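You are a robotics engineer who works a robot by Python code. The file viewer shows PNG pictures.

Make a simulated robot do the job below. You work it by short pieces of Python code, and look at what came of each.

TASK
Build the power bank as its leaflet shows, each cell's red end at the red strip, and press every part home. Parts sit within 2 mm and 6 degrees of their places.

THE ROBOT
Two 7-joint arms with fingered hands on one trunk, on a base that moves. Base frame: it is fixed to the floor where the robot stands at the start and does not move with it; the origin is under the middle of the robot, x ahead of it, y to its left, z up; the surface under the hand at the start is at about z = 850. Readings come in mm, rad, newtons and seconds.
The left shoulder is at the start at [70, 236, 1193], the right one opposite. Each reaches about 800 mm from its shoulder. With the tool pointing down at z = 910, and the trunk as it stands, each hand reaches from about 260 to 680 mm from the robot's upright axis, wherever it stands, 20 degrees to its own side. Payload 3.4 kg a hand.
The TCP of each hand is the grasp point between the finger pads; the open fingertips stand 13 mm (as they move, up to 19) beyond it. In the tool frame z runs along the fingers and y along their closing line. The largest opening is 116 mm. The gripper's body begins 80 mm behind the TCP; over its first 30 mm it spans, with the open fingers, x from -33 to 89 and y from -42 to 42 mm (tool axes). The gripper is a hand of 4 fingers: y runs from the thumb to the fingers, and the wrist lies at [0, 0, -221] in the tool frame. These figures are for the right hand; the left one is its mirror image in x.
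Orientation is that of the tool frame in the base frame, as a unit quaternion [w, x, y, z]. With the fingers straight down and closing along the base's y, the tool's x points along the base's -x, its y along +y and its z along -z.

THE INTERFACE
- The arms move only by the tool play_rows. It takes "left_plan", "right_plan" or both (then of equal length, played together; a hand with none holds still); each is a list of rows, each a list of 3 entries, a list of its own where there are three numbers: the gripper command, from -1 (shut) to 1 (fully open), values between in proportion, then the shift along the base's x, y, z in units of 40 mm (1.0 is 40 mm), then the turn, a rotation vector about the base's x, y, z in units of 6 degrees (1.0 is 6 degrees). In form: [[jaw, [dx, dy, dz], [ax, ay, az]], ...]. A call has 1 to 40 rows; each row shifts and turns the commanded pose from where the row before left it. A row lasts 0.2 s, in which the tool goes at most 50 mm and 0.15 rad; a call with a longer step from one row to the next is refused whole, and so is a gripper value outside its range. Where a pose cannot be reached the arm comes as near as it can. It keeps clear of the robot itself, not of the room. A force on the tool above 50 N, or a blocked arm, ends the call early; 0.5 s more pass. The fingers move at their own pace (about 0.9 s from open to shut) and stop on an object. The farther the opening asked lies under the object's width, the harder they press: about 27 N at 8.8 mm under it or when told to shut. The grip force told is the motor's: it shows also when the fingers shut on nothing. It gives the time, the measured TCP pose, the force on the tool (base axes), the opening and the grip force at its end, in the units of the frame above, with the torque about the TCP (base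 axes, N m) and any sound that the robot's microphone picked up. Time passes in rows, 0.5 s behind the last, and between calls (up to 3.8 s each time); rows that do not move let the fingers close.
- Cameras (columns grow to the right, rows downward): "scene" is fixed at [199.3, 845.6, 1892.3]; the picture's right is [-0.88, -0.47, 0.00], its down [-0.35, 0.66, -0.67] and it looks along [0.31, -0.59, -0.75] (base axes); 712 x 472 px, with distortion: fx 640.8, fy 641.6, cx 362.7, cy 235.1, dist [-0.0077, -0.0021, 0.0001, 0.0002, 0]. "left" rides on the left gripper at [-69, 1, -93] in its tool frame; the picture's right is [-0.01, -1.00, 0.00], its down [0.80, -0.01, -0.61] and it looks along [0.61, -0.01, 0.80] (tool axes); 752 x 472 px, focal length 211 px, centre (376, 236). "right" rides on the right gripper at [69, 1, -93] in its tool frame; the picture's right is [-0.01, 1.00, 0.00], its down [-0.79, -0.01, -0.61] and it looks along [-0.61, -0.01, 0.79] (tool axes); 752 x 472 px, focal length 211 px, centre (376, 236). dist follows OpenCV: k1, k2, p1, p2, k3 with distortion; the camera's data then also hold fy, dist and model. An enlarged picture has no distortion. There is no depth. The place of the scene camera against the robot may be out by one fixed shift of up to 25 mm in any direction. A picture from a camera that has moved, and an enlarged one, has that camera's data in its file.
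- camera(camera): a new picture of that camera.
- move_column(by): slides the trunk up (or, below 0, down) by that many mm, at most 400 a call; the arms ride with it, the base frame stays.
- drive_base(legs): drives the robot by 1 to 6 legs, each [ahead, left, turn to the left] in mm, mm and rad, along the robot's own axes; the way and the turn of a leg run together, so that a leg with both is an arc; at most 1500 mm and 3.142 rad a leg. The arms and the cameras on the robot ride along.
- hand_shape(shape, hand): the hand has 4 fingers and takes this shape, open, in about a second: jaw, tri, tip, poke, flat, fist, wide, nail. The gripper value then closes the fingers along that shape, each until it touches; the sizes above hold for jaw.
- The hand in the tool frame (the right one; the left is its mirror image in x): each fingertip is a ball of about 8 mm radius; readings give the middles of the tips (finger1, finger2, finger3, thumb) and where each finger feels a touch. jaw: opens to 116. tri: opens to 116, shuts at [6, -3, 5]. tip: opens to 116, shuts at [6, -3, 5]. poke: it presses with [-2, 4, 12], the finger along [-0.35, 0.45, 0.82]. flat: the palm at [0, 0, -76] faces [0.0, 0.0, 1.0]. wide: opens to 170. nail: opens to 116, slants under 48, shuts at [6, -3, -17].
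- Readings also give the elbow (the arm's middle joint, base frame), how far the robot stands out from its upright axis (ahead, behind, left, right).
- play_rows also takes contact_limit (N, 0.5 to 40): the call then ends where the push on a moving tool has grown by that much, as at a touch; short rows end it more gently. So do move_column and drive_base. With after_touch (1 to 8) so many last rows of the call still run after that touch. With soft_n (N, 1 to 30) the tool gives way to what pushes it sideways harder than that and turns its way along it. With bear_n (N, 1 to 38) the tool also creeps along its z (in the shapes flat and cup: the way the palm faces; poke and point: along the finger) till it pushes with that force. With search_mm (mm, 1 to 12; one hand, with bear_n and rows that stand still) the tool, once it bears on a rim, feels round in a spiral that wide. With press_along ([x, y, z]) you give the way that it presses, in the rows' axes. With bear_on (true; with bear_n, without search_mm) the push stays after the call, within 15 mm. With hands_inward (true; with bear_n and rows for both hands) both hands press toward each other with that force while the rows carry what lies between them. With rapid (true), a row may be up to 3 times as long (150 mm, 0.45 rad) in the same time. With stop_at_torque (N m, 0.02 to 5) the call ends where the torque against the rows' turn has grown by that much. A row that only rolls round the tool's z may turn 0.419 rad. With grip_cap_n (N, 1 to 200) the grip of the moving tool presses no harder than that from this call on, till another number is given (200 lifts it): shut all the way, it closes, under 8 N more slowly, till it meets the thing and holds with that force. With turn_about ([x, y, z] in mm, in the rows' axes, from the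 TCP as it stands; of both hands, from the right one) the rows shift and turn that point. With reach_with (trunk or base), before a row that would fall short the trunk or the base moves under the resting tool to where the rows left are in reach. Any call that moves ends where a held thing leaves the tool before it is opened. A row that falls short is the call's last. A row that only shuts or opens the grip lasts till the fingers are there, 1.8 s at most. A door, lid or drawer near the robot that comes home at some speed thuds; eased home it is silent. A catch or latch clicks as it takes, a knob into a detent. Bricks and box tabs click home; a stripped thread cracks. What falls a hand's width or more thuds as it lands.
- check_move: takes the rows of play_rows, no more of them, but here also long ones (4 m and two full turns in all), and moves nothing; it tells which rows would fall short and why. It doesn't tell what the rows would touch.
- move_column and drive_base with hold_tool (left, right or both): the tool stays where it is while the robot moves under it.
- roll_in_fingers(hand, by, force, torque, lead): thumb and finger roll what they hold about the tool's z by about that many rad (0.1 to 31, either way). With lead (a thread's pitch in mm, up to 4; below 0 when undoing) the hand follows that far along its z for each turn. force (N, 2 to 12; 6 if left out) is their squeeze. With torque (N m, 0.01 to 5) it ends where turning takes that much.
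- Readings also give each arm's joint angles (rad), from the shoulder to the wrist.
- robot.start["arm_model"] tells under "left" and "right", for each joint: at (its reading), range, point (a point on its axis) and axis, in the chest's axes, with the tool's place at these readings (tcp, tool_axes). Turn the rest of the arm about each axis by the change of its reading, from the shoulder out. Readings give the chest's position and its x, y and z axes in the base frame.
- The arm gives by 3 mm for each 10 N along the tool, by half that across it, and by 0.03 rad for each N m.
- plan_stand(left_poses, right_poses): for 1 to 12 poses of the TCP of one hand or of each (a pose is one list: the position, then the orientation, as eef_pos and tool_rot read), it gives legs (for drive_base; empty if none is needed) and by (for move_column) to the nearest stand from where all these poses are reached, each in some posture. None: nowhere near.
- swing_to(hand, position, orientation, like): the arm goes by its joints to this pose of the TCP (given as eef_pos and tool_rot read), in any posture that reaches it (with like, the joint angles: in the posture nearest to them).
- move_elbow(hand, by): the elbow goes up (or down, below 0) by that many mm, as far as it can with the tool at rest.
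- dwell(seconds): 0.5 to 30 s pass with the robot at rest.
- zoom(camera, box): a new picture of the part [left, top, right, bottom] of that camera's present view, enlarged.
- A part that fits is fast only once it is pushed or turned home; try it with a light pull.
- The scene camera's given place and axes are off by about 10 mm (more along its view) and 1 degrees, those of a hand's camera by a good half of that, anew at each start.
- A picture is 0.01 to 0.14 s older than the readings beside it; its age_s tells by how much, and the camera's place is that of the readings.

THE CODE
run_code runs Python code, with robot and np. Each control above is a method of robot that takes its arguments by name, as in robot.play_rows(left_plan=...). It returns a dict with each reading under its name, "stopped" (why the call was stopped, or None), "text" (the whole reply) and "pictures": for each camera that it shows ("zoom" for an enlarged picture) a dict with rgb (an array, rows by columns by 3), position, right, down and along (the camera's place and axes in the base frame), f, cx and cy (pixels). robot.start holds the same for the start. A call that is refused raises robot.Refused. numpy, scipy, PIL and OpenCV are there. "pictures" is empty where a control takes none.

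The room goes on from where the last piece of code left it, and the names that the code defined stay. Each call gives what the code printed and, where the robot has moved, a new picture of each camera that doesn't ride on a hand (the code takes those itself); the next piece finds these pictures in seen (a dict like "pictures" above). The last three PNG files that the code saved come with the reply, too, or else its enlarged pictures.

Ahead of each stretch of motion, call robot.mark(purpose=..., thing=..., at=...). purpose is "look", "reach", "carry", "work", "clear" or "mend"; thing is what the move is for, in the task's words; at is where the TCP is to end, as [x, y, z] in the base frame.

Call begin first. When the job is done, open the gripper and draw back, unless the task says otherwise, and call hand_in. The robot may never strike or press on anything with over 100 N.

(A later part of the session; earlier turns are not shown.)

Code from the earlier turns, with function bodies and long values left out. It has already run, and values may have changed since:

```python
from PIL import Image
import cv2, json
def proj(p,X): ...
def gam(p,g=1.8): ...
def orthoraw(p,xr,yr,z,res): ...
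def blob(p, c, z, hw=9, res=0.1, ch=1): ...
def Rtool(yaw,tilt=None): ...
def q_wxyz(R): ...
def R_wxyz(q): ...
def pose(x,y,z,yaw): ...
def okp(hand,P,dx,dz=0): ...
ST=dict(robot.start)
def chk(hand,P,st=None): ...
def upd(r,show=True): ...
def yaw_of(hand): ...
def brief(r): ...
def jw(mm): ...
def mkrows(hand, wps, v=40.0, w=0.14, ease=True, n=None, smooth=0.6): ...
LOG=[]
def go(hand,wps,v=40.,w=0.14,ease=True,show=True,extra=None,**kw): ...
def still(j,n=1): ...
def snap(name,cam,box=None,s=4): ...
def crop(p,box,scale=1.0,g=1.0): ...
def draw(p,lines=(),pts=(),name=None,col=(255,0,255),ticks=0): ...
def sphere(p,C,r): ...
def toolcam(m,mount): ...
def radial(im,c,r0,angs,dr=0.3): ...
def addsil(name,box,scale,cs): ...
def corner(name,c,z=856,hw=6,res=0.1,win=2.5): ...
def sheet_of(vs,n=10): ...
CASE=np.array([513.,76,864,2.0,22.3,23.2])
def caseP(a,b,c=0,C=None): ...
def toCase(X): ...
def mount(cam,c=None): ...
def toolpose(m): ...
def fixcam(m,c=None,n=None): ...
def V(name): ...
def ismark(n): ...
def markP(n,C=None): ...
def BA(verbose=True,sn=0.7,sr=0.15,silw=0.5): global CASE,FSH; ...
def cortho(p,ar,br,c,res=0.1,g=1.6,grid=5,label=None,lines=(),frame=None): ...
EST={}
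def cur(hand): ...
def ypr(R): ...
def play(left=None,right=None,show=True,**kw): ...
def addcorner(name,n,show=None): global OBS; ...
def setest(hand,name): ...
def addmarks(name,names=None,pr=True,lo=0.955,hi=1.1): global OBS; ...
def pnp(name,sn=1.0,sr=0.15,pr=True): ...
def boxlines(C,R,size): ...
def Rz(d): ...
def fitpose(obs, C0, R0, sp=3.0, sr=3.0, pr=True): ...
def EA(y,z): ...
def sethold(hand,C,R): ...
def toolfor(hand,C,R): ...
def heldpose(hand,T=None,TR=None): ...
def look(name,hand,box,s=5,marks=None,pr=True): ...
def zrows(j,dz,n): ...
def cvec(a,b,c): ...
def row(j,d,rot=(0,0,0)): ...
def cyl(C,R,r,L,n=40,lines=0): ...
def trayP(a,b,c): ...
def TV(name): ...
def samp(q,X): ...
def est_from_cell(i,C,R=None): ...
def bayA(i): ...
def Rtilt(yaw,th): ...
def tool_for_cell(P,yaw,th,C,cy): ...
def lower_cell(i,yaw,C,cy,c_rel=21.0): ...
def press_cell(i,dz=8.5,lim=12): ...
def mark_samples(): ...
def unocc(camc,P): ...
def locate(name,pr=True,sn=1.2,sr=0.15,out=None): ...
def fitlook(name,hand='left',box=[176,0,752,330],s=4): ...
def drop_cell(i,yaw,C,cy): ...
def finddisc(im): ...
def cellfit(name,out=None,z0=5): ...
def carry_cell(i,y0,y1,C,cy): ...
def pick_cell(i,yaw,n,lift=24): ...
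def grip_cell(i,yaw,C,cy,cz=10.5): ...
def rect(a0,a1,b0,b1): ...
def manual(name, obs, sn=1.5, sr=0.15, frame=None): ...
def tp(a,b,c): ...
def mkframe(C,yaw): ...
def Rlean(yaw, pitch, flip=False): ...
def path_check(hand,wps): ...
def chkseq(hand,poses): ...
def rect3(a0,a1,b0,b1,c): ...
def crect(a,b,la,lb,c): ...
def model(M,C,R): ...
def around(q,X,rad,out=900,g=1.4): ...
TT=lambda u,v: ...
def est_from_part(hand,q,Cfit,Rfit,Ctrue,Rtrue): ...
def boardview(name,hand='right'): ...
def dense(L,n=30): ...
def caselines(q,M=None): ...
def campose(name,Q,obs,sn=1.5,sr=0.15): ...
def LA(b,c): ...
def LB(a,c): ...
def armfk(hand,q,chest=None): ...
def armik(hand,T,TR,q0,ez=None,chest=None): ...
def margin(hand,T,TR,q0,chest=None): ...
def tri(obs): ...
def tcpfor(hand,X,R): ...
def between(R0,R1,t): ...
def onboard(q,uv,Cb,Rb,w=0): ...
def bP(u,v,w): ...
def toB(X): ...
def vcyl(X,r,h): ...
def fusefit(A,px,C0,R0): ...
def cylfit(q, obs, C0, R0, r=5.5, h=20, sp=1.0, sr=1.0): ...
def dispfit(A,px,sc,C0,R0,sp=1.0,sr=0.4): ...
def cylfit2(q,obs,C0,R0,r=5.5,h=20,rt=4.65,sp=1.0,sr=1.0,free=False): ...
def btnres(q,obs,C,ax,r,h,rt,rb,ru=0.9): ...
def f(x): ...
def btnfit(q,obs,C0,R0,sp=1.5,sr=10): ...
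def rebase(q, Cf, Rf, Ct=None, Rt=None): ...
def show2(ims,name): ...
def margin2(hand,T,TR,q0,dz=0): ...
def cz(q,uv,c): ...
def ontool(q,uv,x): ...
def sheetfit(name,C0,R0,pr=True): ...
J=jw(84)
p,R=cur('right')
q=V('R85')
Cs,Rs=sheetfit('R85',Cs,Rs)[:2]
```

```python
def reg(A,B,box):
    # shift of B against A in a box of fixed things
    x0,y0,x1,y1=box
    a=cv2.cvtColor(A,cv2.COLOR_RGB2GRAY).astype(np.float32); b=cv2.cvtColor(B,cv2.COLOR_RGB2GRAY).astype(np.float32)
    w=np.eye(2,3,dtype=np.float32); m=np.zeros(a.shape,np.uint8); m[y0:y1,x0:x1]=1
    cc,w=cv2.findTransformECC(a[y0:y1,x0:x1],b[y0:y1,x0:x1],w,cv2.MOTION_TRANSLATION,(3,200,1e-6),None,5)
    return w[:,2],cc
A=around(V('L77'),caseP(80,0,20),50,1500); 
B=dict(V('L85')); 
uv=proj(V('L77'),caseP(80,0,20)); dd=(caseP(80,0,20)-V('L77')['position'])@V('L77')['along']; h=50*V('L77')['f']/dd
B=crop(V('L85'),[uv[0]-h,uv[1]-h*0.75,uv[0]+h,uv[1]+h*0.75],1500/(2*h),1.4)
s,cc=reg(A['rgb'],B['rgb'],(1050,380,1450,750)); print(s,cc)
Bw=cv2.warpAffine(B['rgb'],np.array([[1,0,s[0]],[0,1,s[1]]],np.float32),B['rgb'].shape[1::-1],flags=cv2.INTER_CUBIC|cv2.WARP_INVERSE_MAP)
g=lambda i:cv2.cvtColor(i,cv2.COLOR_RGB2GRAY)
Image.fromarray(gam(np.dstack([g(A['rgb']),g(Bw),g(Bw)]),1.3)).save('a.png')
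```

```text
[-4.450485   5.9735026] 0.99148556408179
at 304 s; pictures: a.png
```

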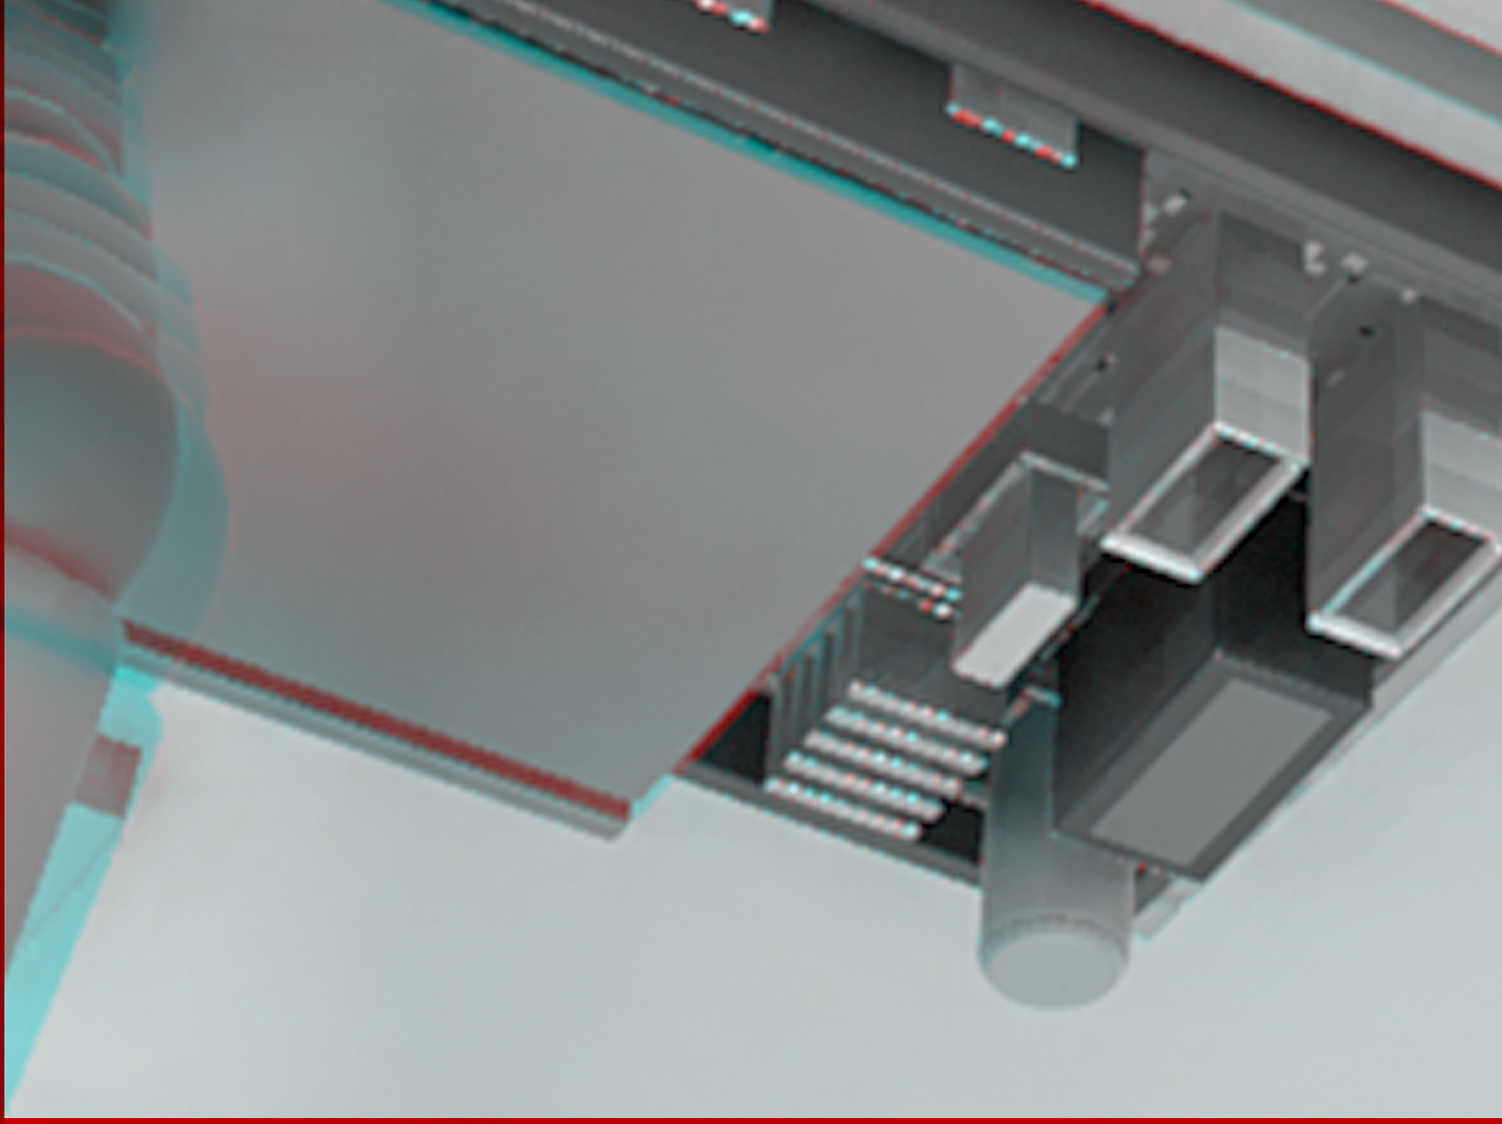

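```python
p,R=cur('right')
robot.mark(purpose='work',thing='blue sheet',at=[float(x) for x in p+np.array([0,0,-1])])
j=jw(20)
r=play(right=[row(j,[0,0,-1.3]) for _ in range(3)]+[row(j,[0,0,0])]*3)
snap('R86','right'); q=V('R86'); Cs,Rs=sheetfit('R86',Cs,Rs)[:2]
print(toCase(q['T']),ypr(q['TR']))
z=robot.zoom(camera='scene',box=[150,110,290,230])
```

```text
t=305.5 stopped=None
  left pos [527.0, 246.1, 985.6] ypr [ 1.2497e+02 -6.0000e-02 -3.6000e-01] F [-0.6, 0.1, -0.3] M [0.0, 0.0, -0.02] open 115.8 grip 0.0 elbow [371.5, 483.7, 1102.4]
  right pos [512.4, 80.5, 892.1] ypr [-178.4     0.23    0.  ] F [1.4, 0.8, 10.2] M [-0.05, 0.01, 0.05] open 21.3 grip 0.0 elbow [507.8, -224.7, 1085.4]
  * left_mean force : [0.01, 0.05, 0.3]
  * right_mean force : [1.14, 0.83, 10.95]
  * right_touch : [[17.4, 18.0, 13.8], [-19.2, 18.1, 12.8], [-20.0, -18.8, 13.0], [17.9, -18.6, 13.8]]
  * right joints allow a turn about the tool's z of : [2.967, -2.967]
  est right [513.   81.  891.1] case [ 0.9  1.5 29.6] reading in case [ 0.3  1.  30.6]
pos(case) [ 2.31  0.79 20.26] ypr(case) [-0.02  0.07 -0.01] sd [0.28 0.05 0.11 0.24 0.09 0.03]
 res [ 0.03 -0.05 -0.08 -0.08 -0.07  0.97 -0.02  0.01 -0.01 -0.01  0.    0.
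 -0.01  0.    0.01  0.04  0.09  0.08  0.03 -4.05  0.   -0.    0.01  0.01
  0.    0.01  0.01 -0.01  0.    0.   -0.02  0.01  0.02  0.04 -0.05]
[ 1.63164266  0.49171317 33.45156838] [-1.78214199e+02  1.46335193e-01 -3.52703750e-02]
at 306 s; pictures: scene, 3691_zoom.png, 3692_zoom.png, 3693_zoom.png
```

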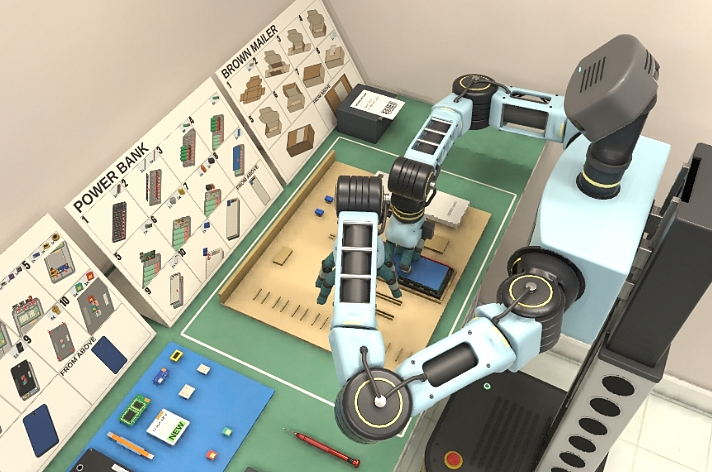

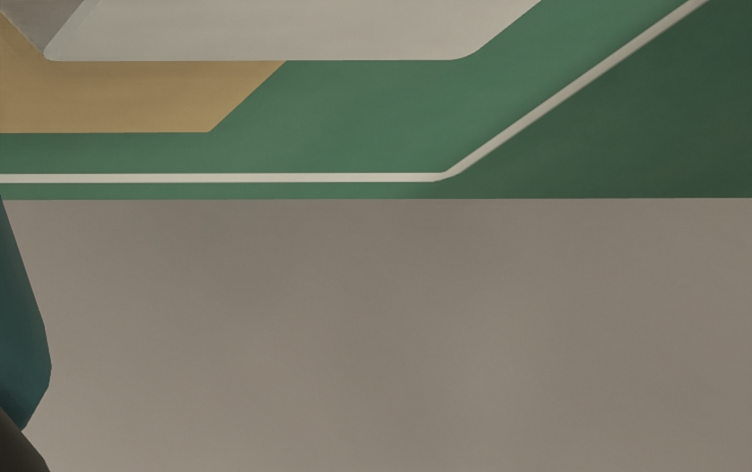

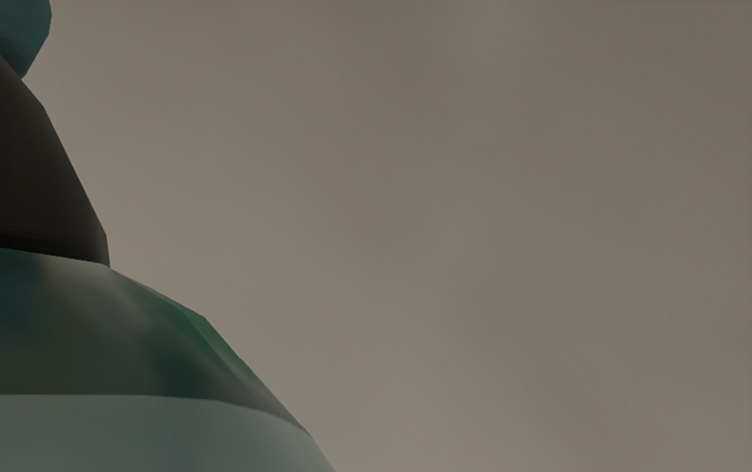

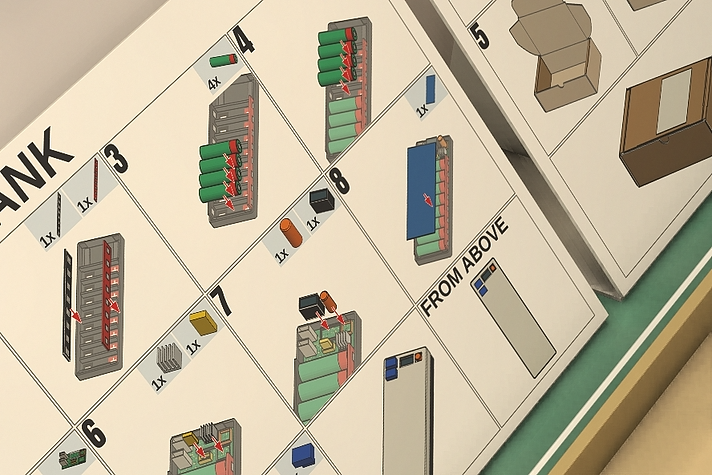

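```python
p,R=cur('right')
robot.mark(purpose='work',thing='blue sheet',at=[float(x) for x in p+np.array([0,0,-1])])
j=jw(20)
r=play(right=[row(j,[0,0,-1.7]) for _ in range(2)]+[row(j,[0,0,0])]*2)
snap('R87','right'); q=V('R87'); Cs,Rs=sheetfit('R87',Cs,Rs)[:2]
print(toCase(q['T']),ypr(q['TR']))
Image.fromarray(cortho(q,(-80,110),(-250,-130),17,0.2,1.4,10)).save('a.png')
```

```text
t=306.4 stopped=None
  left pos [525.6, 245.8, 986.4] ypr [ 1.2497e+02 -6.0000e-02 -3.6000e-01] F [0.6, 0.5, 0.7] M [0.0, -0.03, 0.01] open 115.8 grip 0.0 elbow [371.5, 483.7, 1102.4]
  right pos [512.7, 81.4, 893.4] ypr [-1.784e+02  3.500e-01 -1.100e-01] F [1.2, -1.1, 20.5] M [-0.11, -0.05, 0.03] open 19.4 grip 0.1 elbow [508.9, -223.5, 1082.0]
  * left_mean force : [0.07, 0.31, -0.25]
  * right_mean force : [0.3, -0.4, 20.05]
  * right_touch : [[17.6, 20.1, 14.3], [-20.1, 19.1, 13.9], [-19.6, -19.8, 13.7], [17.7, -19.4, 14.2]]
  * right joints allow a turn about the tool's z of : [2.967, -2.967]
  est right [512.7  81.4 893.4] case [ 0.6  1.9 31.9] reading in case [ 0.6  1.9 31.9]
pos(case) [ 1.68  1.67 19.4 ] ypr(case) [-0.04  0.08 -0.06] sd [0.27 0.05 0.11 0.23 0.09 0.03]
 res [ 0.07 -0.03 -0.03 -0.08 -0.06  0.15  0.02 -0.01  0.01 -0.01 -0.01  0.01
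 -0.   -0.03  0.1   0.07  0.07  0.05 -3.02  0.05  0.01  0.   -0.   -0.
 -0.01 -0.    0.01 -0.    0.01 -0.01 -0.03  0.04 -0.01]
[ 0.89621769  2.08170927 32.86862443] [-1.78247005e+02  2.15915076e-01 -4.86798598e-02]
at 306 s; pictures: scene, a.png
```

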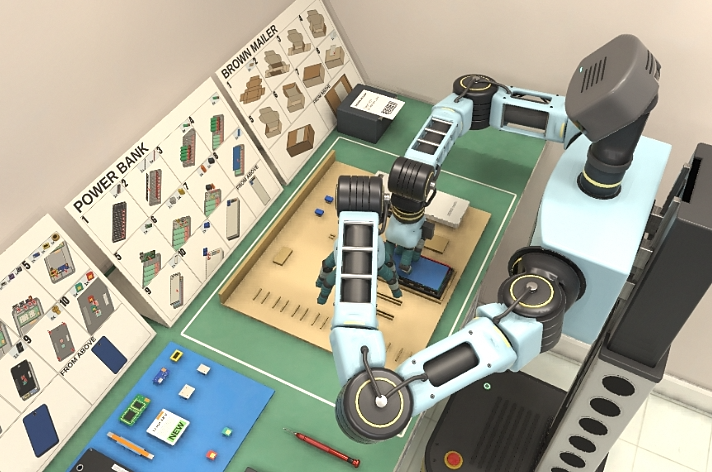

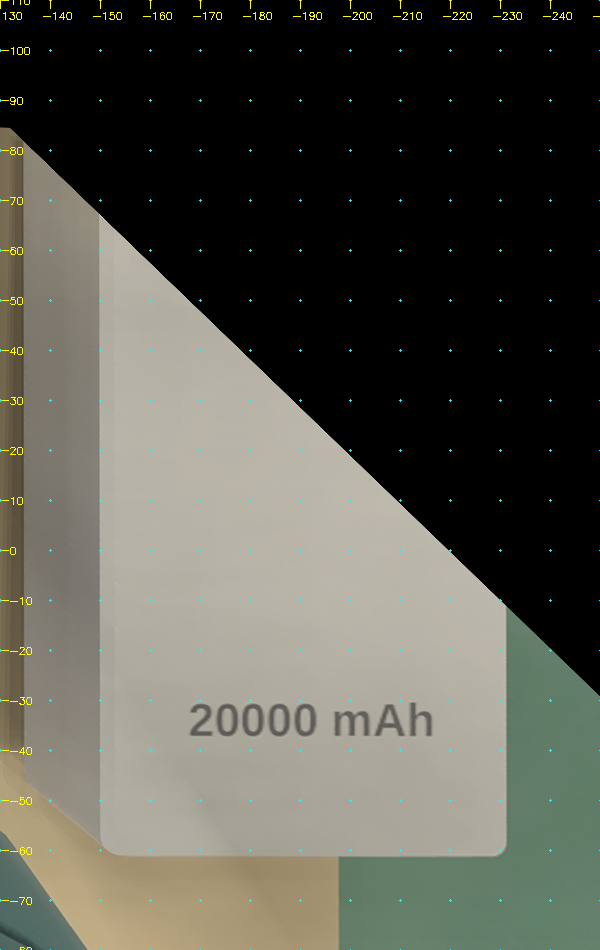

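```python
print(ST.keys())
q0=np.array(ST['right_joints']) if 'right_joints' in ST else None
for k in ST: 
    if 'joint' in k: print(k,ST[k])
import re
# elbow places seen so far, against the TCP
seenE=[]
for a,kw,t in LOG:
    m=re.search(r'right_eef_pos[^\[]*\[([^\]]*)\]',t); e=re.search(r'right[_ ]elbow[^\[]*\[([^\]]*)\]',t); o=re.search(r'right_tool_rot[^\[]*\[([^\]]*)\]',t)
    if m and e:
        P=np.array(eval(m.group(1))); 
        if P[1]<20: seenE.append((P,np.array(eval(e.group(1))),np.round(ypr(R_wxyz(eval(o.group(1)))))))
for s in seenE[-25:]: print(*s)
print(LOG[-1][2][:1500])
```

```text
dict_keys(['stopped', 'text', 'time', 'left_eef_pos', 'left_tool_rot', 'left_contact_force', 'left_moment', 'left_opening', 'left_grip_force', 'left_shape', 'left_fingertips', 'left_joint angles', 'left_elbow', 'right_eef_pos', 'right_tool_rot', 'right_contact_force', 'right_moment', 'right_opening', 'right_grip_force', 'right_shape', 'right_fingertips', 'right_joint angles', 'right_elbow', 'trunk travel left (down, up)', 'robot x, y, heading', 'stands out', 'chest position', 'chest axes', 'pictures', 'arm_model', "left joints allow a turn about the tool's z of", "right joints allow a turn about the tool's z of", 'left_mean force', 'left_touch', 'right_mean force', 'heard', 'stopped in row 5 (left hand)', 'stopped in row 8 (left hand)', 'stopped in row 4 (left hand)', 'stops so far', 'stopped in leg 1', 'stopped in row 5 (right hand)', 'right_touch', 'right hand out of reach, approached as far as the arm can', 'stopped in row 6 (right hand)', 'stopped in row 2 (left hand)', 'stopped in row 3 (left hand)', 'stopped in row 6 (left hand)', 'stopped in row 4 (right hand)', 'stopped in row 7 (left hand)', 'stopped in row 2 (right hand)', 'stopped in row 12 (right hand)', 'stopped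 in row 10 (right hand)', 'stopped in row 7 (right hand)'])
left_joint angles [1.415, 1.148, -1.049, 2.243, -1.386, 1.908, 1.719]
right_joint angles [1.461, 0.101, -1.463, 1.773, -1.663, 1.686, 0.056]
left joints allow a turn about the tool's z of [4.712, -1.222]
right joints allow a turn about the tool's z of [2.967, -2.967]
[618.2 -37.5 948.5] [ 463.8 -338.5 1017.3] [ 91. -22.   2.]
[618.  -37.2 948.6] [ 463.8 -338.5 1017.3] [ 91. -22.   2.]
[7.135e+02 3.000e-01 9.007e+02] [ 496.7 -262.1 1034.6] [ 42. -12.   0.]
[ 7.124e+02 -3.000e-01  8.819e+02] [ 489.9 -264.8 1028.2] [ 42. -12.  -0.]
[ 7.135e+02 -1.000e-01  8.818e+02] [ 493.4 -265.9 1026.8] [ 42. -12.  -0.]
[714.2   1.3 895.7] [ 495.  -263.1 1031.6] [ 42. -12.  -0.]
[639.5 -39.8 923.9] [ 480.  -323.1 1036.7] [ 92. -12.   2.]
[639.4 -39.9 923.9] [ 480.  -323.1 1036.7] [ 92. -12.   2.]
[639.4 -39.8 923.8] [ 480.  -323.1 1036.7] [ 92. -12.   2.]
[639.5 -39.9 923.8] [ 480.  -323.1 1036.7] [ 92. -12.   2.]
[639.5 -39.9 923.9] [ 480.  -323.1 1036.7] [ 92. -12.   2.]
[639.4 -39.7 923.9] [ 480.  -323.1 1036.7] [ 92. -12.   2.]
[639.3 -39.7 924. ] [ 480.  -323.1 1036.7] [ 92. -12.   2.]
[639.5 -39.9 923.9] [ 480.  -323.1 1036.7] [ 92. -12.   2.]
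[519.5 -15.2 893.5] [ 492.1 -317.4 1079.5] [-178.   -0.    0.]
[518.  -15.3 879.5] [ 487.7 -319.7 1071.1] [-178.   -0.    0.]
[518.9 -15.4 871.6] [ 488.5 -319.2 1069.9] [-178.   -0.    0.]
[518.7 -16.2 873.7] [ 488.5 -319.2 1069.9] [-178.   -0.    0.]
[518.  -17.3 870.9] [ 487.4 -320.7 1072. ] [-178.    0.    0.]
[518.5 -17.3 870.8] [ 487.4 -320.7 1072. ] [-178.   -0.    0.]
[518.6 -17.5 902.2] [ 492.6 -320.5 1083.4] [-178.   -0.    0.]
[519.1 -17.8 901.7] [ 490.9 -319.2 1080.6] [-178.   -0.    0.]
[519.5 -14.3 878.6] [ 488.2 -317.6 1071. ] [-177.   -0.    0.]
[519.8 -14.5 878.7] [ 490.6 -317.9 1070.2] [-177.   -0.    0.]
[518.3 -14.7 882.3] [ 491.  -317.7 1075.6] [-177.   -0.    0.]
time: 306.4
left_eef_pos: [525.6, 245.8, 986.4]
left_tool_rot: [-0.003, 0.887, -0.462, 0.001]
left_contact_force: [0.6, 0.5, 0.7]
left_mean force: [0.07, 0.31, -0.25]
left_moment: [0.0, -0.03, 0.01]
left_opening: 115.8
left_grip_force: 0.0
left_shape: jaw
left_fingertips: [[-18.7, 66.2, 5.5], [18.6, 65.8, 4.8], [19.1, -66.2, 4.3], [-18.1, -66.2, 4.2]]
left_joint angles: [1.415, 1.148, -1.049, 2.243, -1.386, 1.908, 1.719]
left_elbow: [371.5, 483.7, 1102.4]
right_eef_pos: [512.7, 81.4, 893.4]
right_tool_rot: [-0.001, 1.0, 0.014, 0.003]
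right_contact_force: [1.2, -1.1, 20.5]
right_mean force: [0.3, -0.4, 20.05]
right_moment: [-0.11, -0.05, 0.03]
right_opening: 19.4
right_grip_force: 0.1
right_shape: jaw
right_fingertips: [[19.0, 18.4, 5.5], [-18.6, 18.1, 3.7], [-19.3, -17.1, 4.4], [18.3, -17.0, 5.4]]
right_touch: [[17.6, 20.1, 14.3], [-20.1, 19.1, 13.9], [-19.6, -19.8, 13.7], [17.7, -19.4, 14.2]]
right_joint angles: [1.461, 0.101, -1.463, 1.773, -1.663, 1.686, 0.056]
right_elbow: [508.9, -223.5, 1082.0]
right joints allow a turn about the tool's z of: [2.967, -2.967]
trunk travel left (down, up): [-616.0, 324.0]
robot x, y, heading: [167.7, 13.3, -0.003]
stands out: [442.0, 263.0, 547.0, 299.0]
chest position: [167.3, 14.4, 1110.0]
chest axes: [[1.0, -0.0047, -0.0008], [0.0047, 1.0, -0.0008], [0.0008, 0.0008, 1.0]]
stops so far: 1
at 306 s; pictures: none, as the robot has not moved
```

```python
q0=np.array(ST['right_joint angles']); rg=np.array(robot.start['arm_model']['right']['range']); print(rg.T)
Rt=Rtool(180+CASE[3])
for T in [caseP(74,-188.7,16),caseP(74,-188.7,60),caseP(39,0,60),caseP(39,0,24)]:
    print(np.round(T))
    for z in (1000,1030,1060,1080,1100,1130,1160):
        qq,e,el=armik('right',T,Rt,q0,z,None)
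        print('  ',z,round(e,2),np.round(el),np.round(qq,2),round(min((qq-rg[:,0]).min(),(rg[:,1]-qq).min()),2))
```

```text
[[-1.15192 -0.40143 -2.56563  0.03491 -2.86234 -2.00713 -3.00197]
 [ 2.96706  2.56563  2.56563  2.51327  2.86234  2.00713  3.00197]]
[ 592. -107.  877.]
   1000 0.0 [ 446. -355. 1000.] [ 1.03  0.59 -1.    1.92 -1.93  1.94 -0.47] 0.07
   1030 0.0 [ 451. -368. 1030.] [ 1.17  0.65 -1.16  1.92 -1.82  1.82 -0.43] 0.18
   1060 0.0 [ 455. -376. 1060.] [ 1.32  0.69 -1.33  1.92 -1.73  1.71 -0.41] 0.29
   1080 0.0 [ 457. -379. 1080.] [ 1.42  0.7  -1.44  1.92 -1.67  1.64 -0.4 ] 0.36
   1100 0.0 [ 458. -380. 1100.] [ 1.52  0.71 -1.55  1.92 -1.61  1.57 -0.4 ] 0.44
   1130 0.0 [ 458. -378. 1130.] [ 1.67  0.7  -1.72  1.92 -1.52  1.46 -0.4 ] 0.54
   1160 0.0 [ 457. -373. 1160.] [ 1.82  0.67 -1.89  1.92 -1.43  1.36 -0.41] 0.59
[ 592. -107.  921.]
   1000 0.0 [ 456. -339. 1000.] [ 1.04  0.51 -0.86  1.91 -1.91  2.09 -0.47] -0.09
   1030 0.0 [ 459. -356. 1030.] [ 1.17  0.59 -1.01  1.91 -1.8   1.97 -0.43] 0.03
   1060 0.0 [ 460. -368. 1060.] [ 1.3   0.65 -1.17  1.91 -1.7   1.86 -0.41] 0.15
   1080 0.0 [ 460. -374. 1080.] [ 1.4   0.68 -1.28  1.91 -1.63  1.79 -0.4 ] 0.22
   1100 0.0 [ 459. -377. 1100.] [ 1.5   0.7  -1.39  1.91 -1.57  1.71 -0.4 ] 0.29
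   1130 0.0 [ 457. -379. 1130.] [ 1.65  0.71 -1.57  1.91 -1.49  1.61 -0.4 ] 0.4
   1160 0.0 [ 454. -378. 1160.] [ 1.81  0.7  -1.74  1.91 -1.4   1.5  -0.41] 0.51
[551.  81. 921.]
   1000 0.0 [ 480. -179. 1000.] [ 1.09 -0.08 -1.02  1.61 -2.1   2.11 -0.21] -0.1
   1030 0.0 [ 494. -196. 1030.] [ 1.23 -0.01 -1.15  1.61 -1.93  1.98 -0.14] 0.02
   1060 0.0 [ 502. -208. 1060.] [ 1.35  0.04 -1.27  1.61 -1.78  1.87 -0.11] 0.14
   1080 0.0 [ 505. -214. 1080.] [ 1.43  0.06 -1.34  1.61 -1.7   1.79 -0.09] 0.22
   1100 0.0 [ 507. -218. 1100.] [ 1.52  0.08 -1.42  1.61 -1.62  1.72 -0.09] 0.29
   1130 0.0 [ 506. -220. 1130.] [ 1.64  0.09 -1.54  1.61 -1.5   1.61 -0.09] 0.4
   1160 0.0 [ 503. -220. 1160.] [ 1.76  0.09 -1.66  1.61 -1.38  1.5  -0.1 ] 0.49
[551.  81. 885.]
   1000 0.0 [ 483. -196. 1000.] [ 1.11 -0.01 -1.15  1.62 -2.05  1.97 -0.19] 0.03
   1030 0.0 [ 495. -209. 1030.] [ 1.24  0.04 -1.27  1.62 -1.9   1.86 -0.13] 0.15
   1060 0.0 [ 502. -216. 1060.] [ 1.37  0.07 -1.39  1.62 -1.77  1.74 -0.1 ] 0.26
   1080 0.0 [ 505. -219. 1080.] [ 1.45  0.09 -1.46  1.62 -1.69  1.67 -0.09] 0.34
   1100 0.0 [ 507. -221. 1100.] [ 1.53  0.09 -1.54  1.62 -1.61  1.6  -0.09] 0.41
   1130 0.0 [ 506. -220. 1130.] [ 1.65  0.09 -1.66  1.62 -1.49  1.49 -0.09] 0.49
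   1160 0.0 [ 502. -215. 1160.] [ 1.77  0.07 -1.77  1.62 -1.37  1.38 -0.1 ] 0.47
at 306 s; pictures: none, as the robot has not moved
```

```python
p,R=cur('right'); EST['right']=(np.array([513.0,81.0,887.9]),R)
p,R=cur('right')
T=caseP(74,-188.7,52)
robot.mark(purpose='reach',thing='lid',at=[float(x) for x in T])
rows=mkrows('right',[(p+np.array([0,0,18]),None,jw(20)),(caseP(15,-40,60),None,jw(50)),(caseP(62,-160,60),Rt,1.0),(T,Rt,1.0)],32,0.14,True)
print(np.round([[r[0]]+[x*40 for x in r[1]] for r in rows],1))
```

```text
[[ -0.7   0.   -0.1   9.5]
 [ -0.4   6.2 -16.5  14.7]
 [ -0.1  10.5 -27.    7.9]
 [  0.2  11.8 -27.8   1.4]
 [  0.4  12.  -27.9   0. ]
 [  0.7  12.  -27.9   0. ]
 [  1.   12.1 -27.8  -0.8]
 [  1.   10.9 -24.2  -4.8]
 [  1.    3.9  -8.5  -2.4]]
at 306 s; pictures: none, as the robot has not moved
```

```python
r=go('right',[(p+np.array([0,0,26]),None,jw(20)),(caseP(15,-40,62),None,jw(50)),(caseP(62,-160,60),Rt,1.0),(T,Rt,1.0)],v=32)
snap('R88','right'); q=V('R88'); print(toCase(q['T']),ypr(q['TR']))
Image.fromarray(cortho(q,(-80,185),(-250,-130),18,0.2,1.4,10)).save('a.png')
Image.fromarray(gam(cv2.resize(q['rgb'],None,fx=0.45,fy=0.45,interpolation=cv2.INTER_AREA),1.3)).save('b.png')
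```

```text
t=308.8 stopped=None
  left pos [526.3, 246.3, 986.7] ypr [ 1.2497e+02 -6.0000e-02 -3.6000e-01] F [-0.7, 0.3, 0.0] M [0.02, -0.01, -0.01] open 115.8 grip 0.1 elbow [370.0, 486.6, 1103.7]
  right pos [591.0, -107.8, 912.2] ypr [-1.7828e+02  0.0000e+00 -1.1000e-01] F [0.1, -0.2, -0.5] M [0.0, 0.01, -0.01] open 114.5 grip 0.0 elbow [457.6, -379.0, 1091.2]
  * right joints allow a turn about the tool's z of : [3.316, -2.618]
  est right [ 592.4 -106.6  913.5] case [  74.  -188.7   52. ] reading in case [  72.5 -189.8   50.7]
[  74.029391   -189.52203862   50.49522499] [-1.78271108e+02 -1.38158381e-01 -1.39367998e-01]
at 309 s; pictures: scene, a.png, b.png
```

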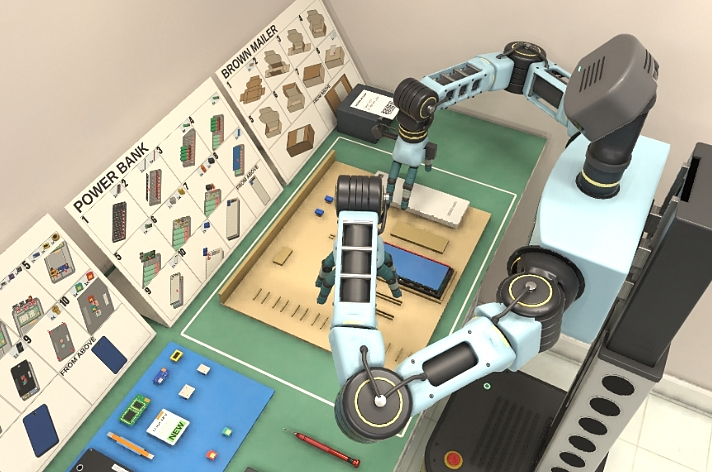

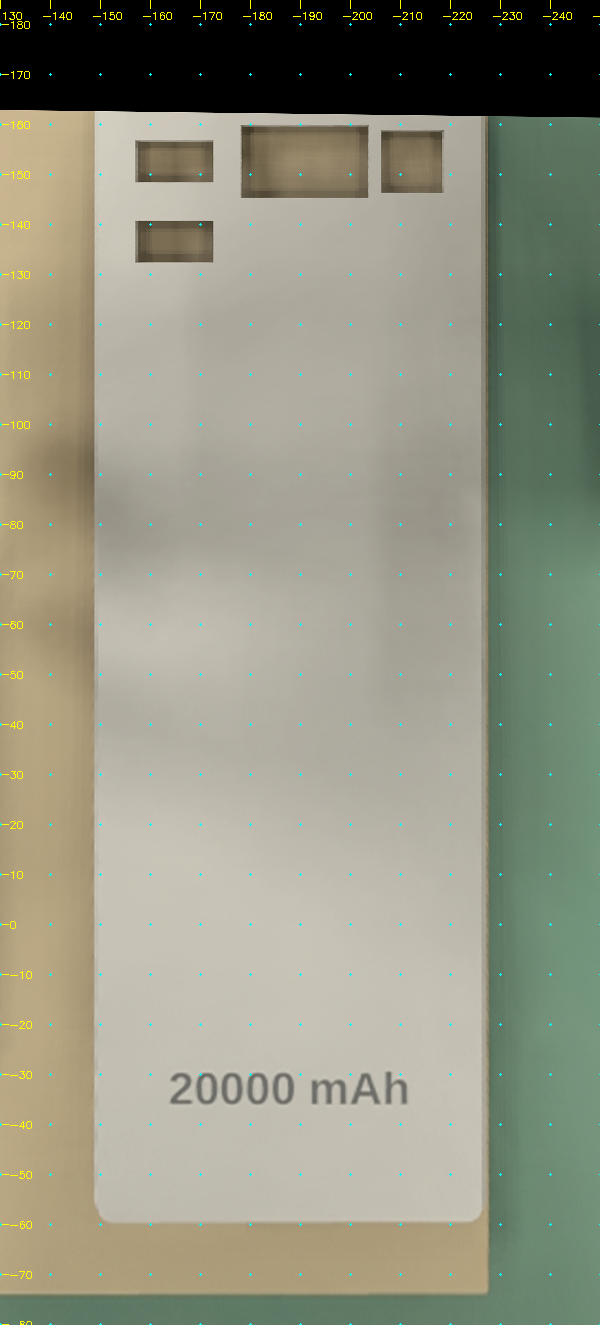

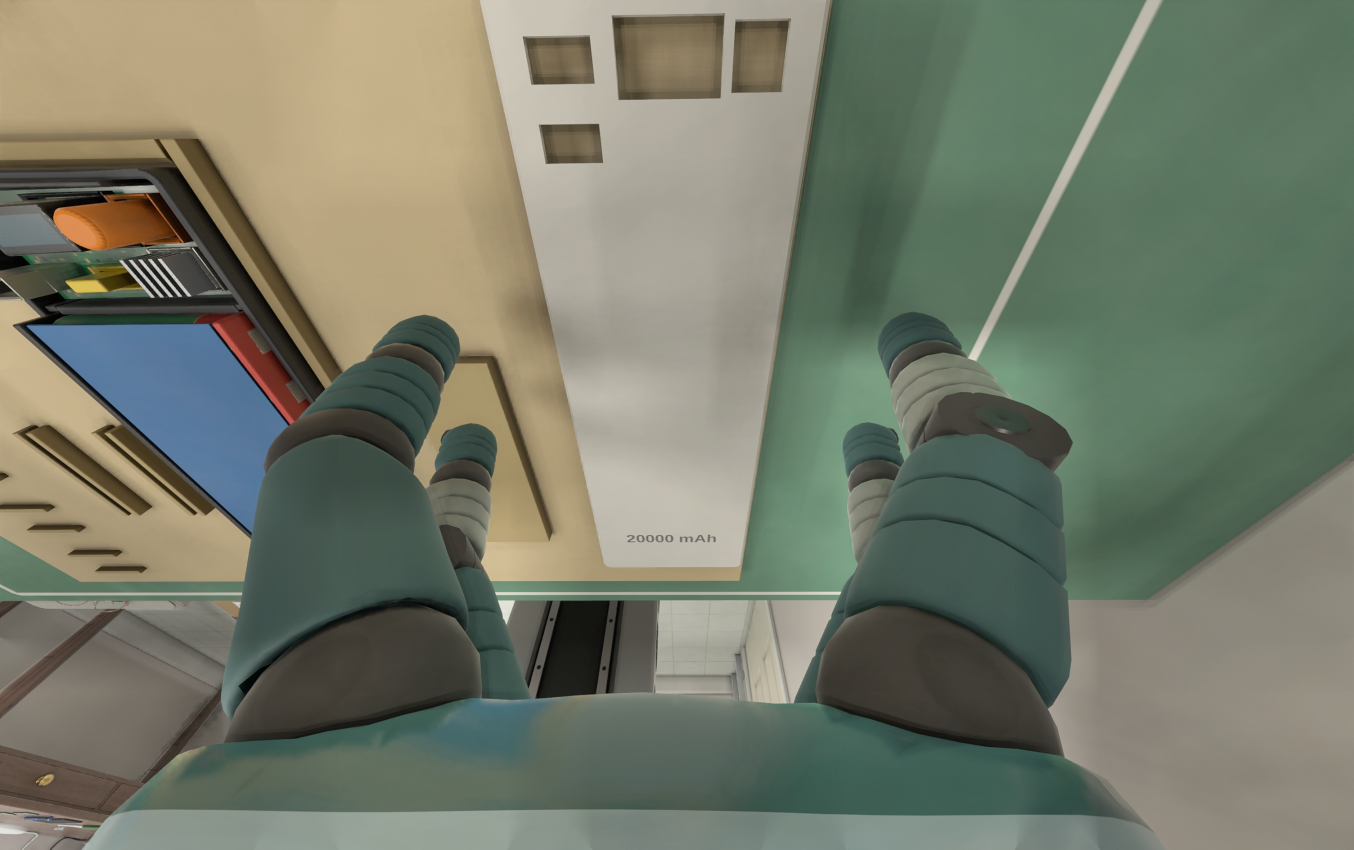

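```python
Image.fromarray(cortho(q,(128,164),(-232,-144),16.6,0.05,1.2,2)).save('a.png')
Image.fromarray(cortho(q,(-68,-40),(-232,-144),16.6,0.05,1.2,2)).save('b.png')
print(toCase(bP(8,23,18.7)),toCase(bP(-8,23,18.7)))
```

```text
[116.95871032  23.08251317  23.3       ] [100.95958761  22.91496462  23.3       ]
at 309 s; pictures: a.png, b.png
```

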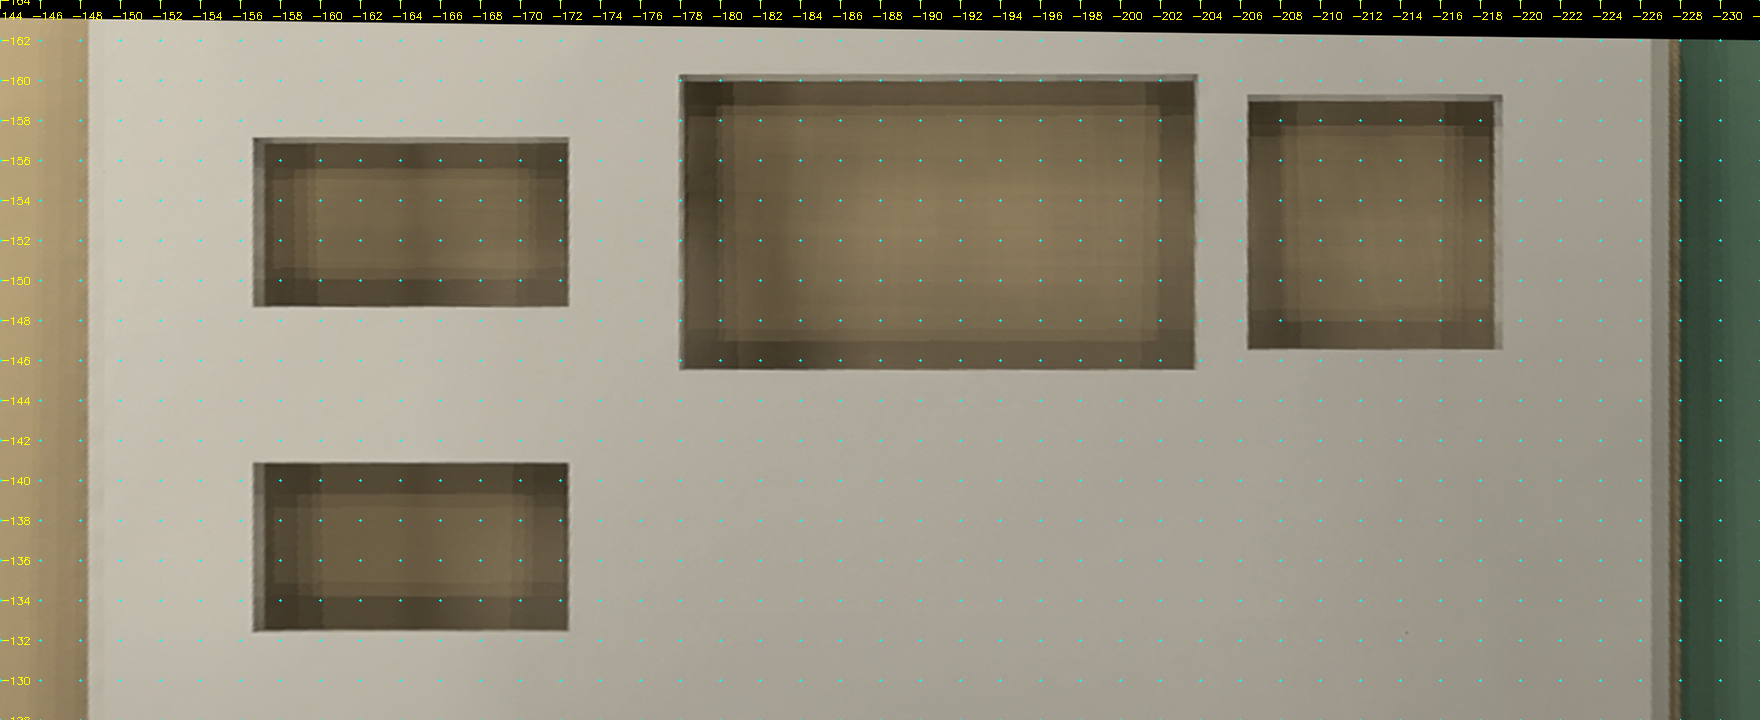

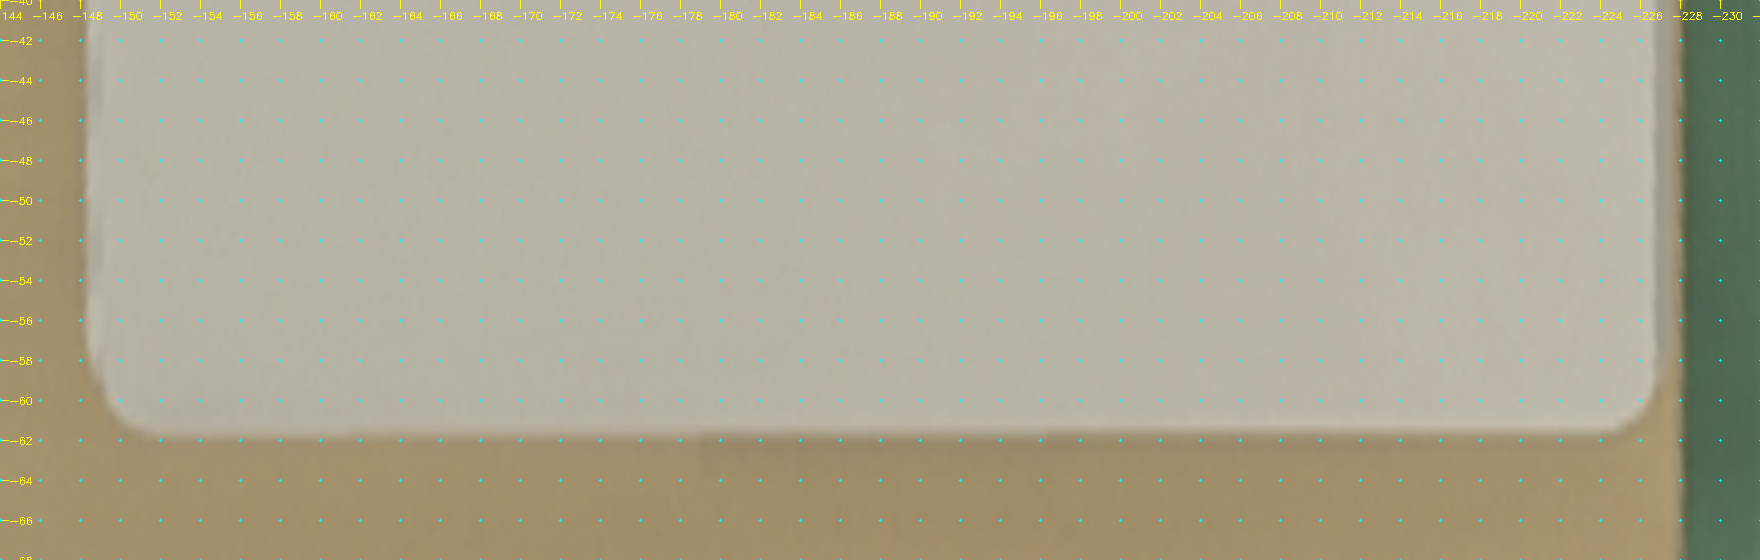

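```python
show2([cortho(q,(-70,110),(-160,-30),0,0.2,1.4,10),cortho(V('R87'),(-70,110),(-160,-30),0,0.2,1.4,10)],'a.png')
```

```text
at 309 s; pictures: a.png
```

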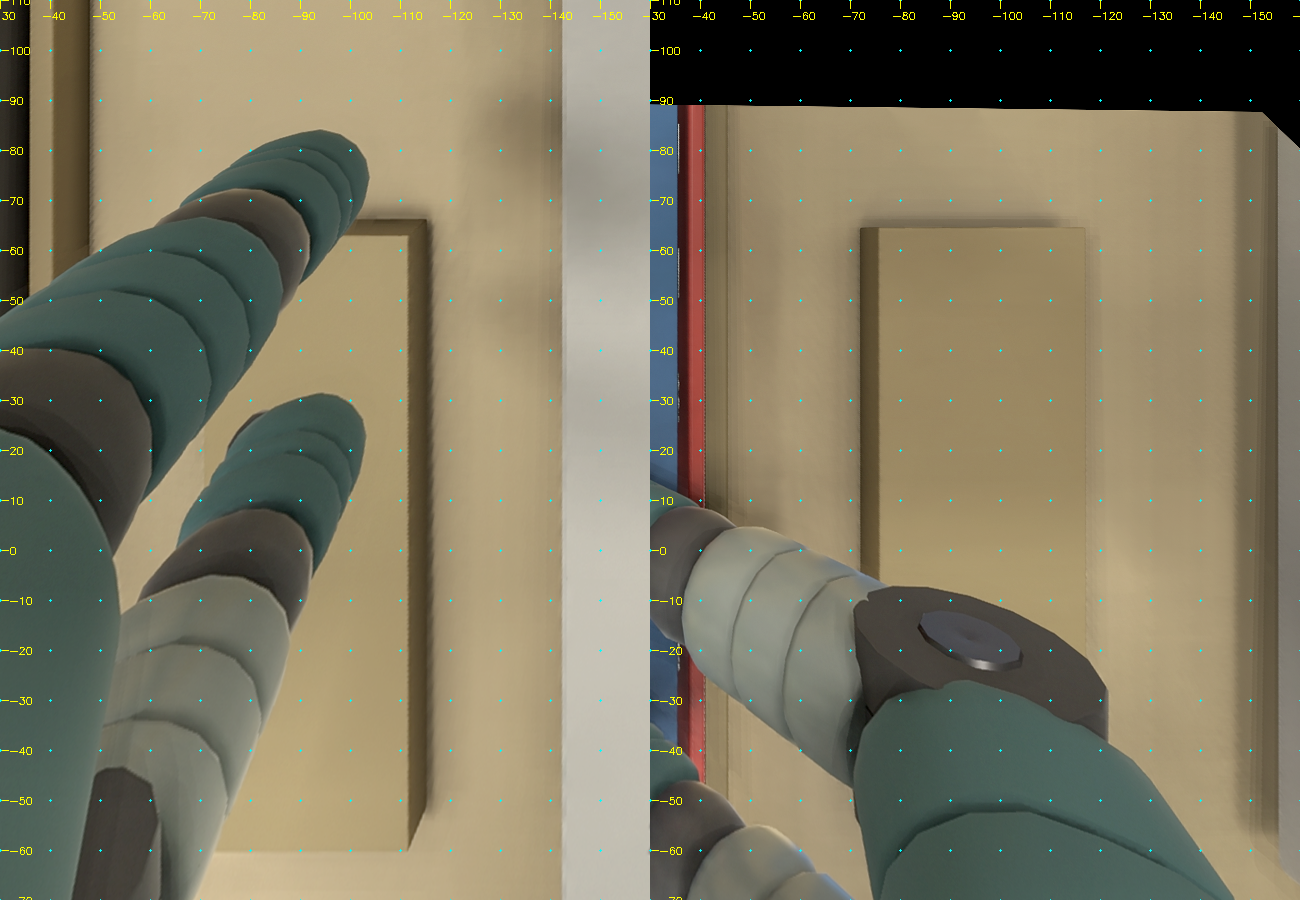

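```python
p,R=cur('right')
Tg=p+(caseP(78,-187.9,17.0)-q['T'])
robot.mark(purpose='reach',thing='lid',at=[float(x) for x in Tg])
r=go('right',[(Tg+np.array([0,0,16]),None,jw(98)),(Tg,None,jw(98))],v=9,contact_limit=4)
snap('R89','right'); q=V('R89'); print(toCase(q['T']),ypr(q['TR'])); print(ST['right_fingertips'])
Image.fromarray(cortho(q,(-80,185),(-260,-120),18.3,0.2,1.4,10)).save('a.png')
```

```text
t=310.8 stopped=None
  left pos [526.3, 246.2, 986.6] ypr [ 1.2497e+02 -6.0000e-02 -3.6000e-01] F [0.6, 0.2, -0.2] M [0.02, -0.01, 0.02] open 115.8 grip 0.0 elbow [370.0, 486.6, 1103.7]
  right pos [595.7, -107.5, 876.9] ypr [-1.7782e+02 -2.3000e-01 -1.2000e-01] F [-0.1, -0.4, 0.5] M [-0.04, -0.01, -0.01] open 97.8 grip 0.1 elbow [458.4, -380.5, 1074.7]
  * right joints allow a turn about the tool's z of : [3.491, -2.443]
  est right [ 595.7 -107.5  876.9] case [  77.3 -189.7   15.4] reading in case [  77.3 -189.7   15.4]
[  78.31198859 -188.99273718   15.63282823] [-1.77715651e+02 -1.69961898e-01 -1.04714831e-01]
[[19.0, 56.4, 5.3], [-19.0, 56.9, 5.1], [-19.5, -57.2, 4.8], [19.2, -56.5, 5.2]]
at 311 s; pictures: scene, a.png
```

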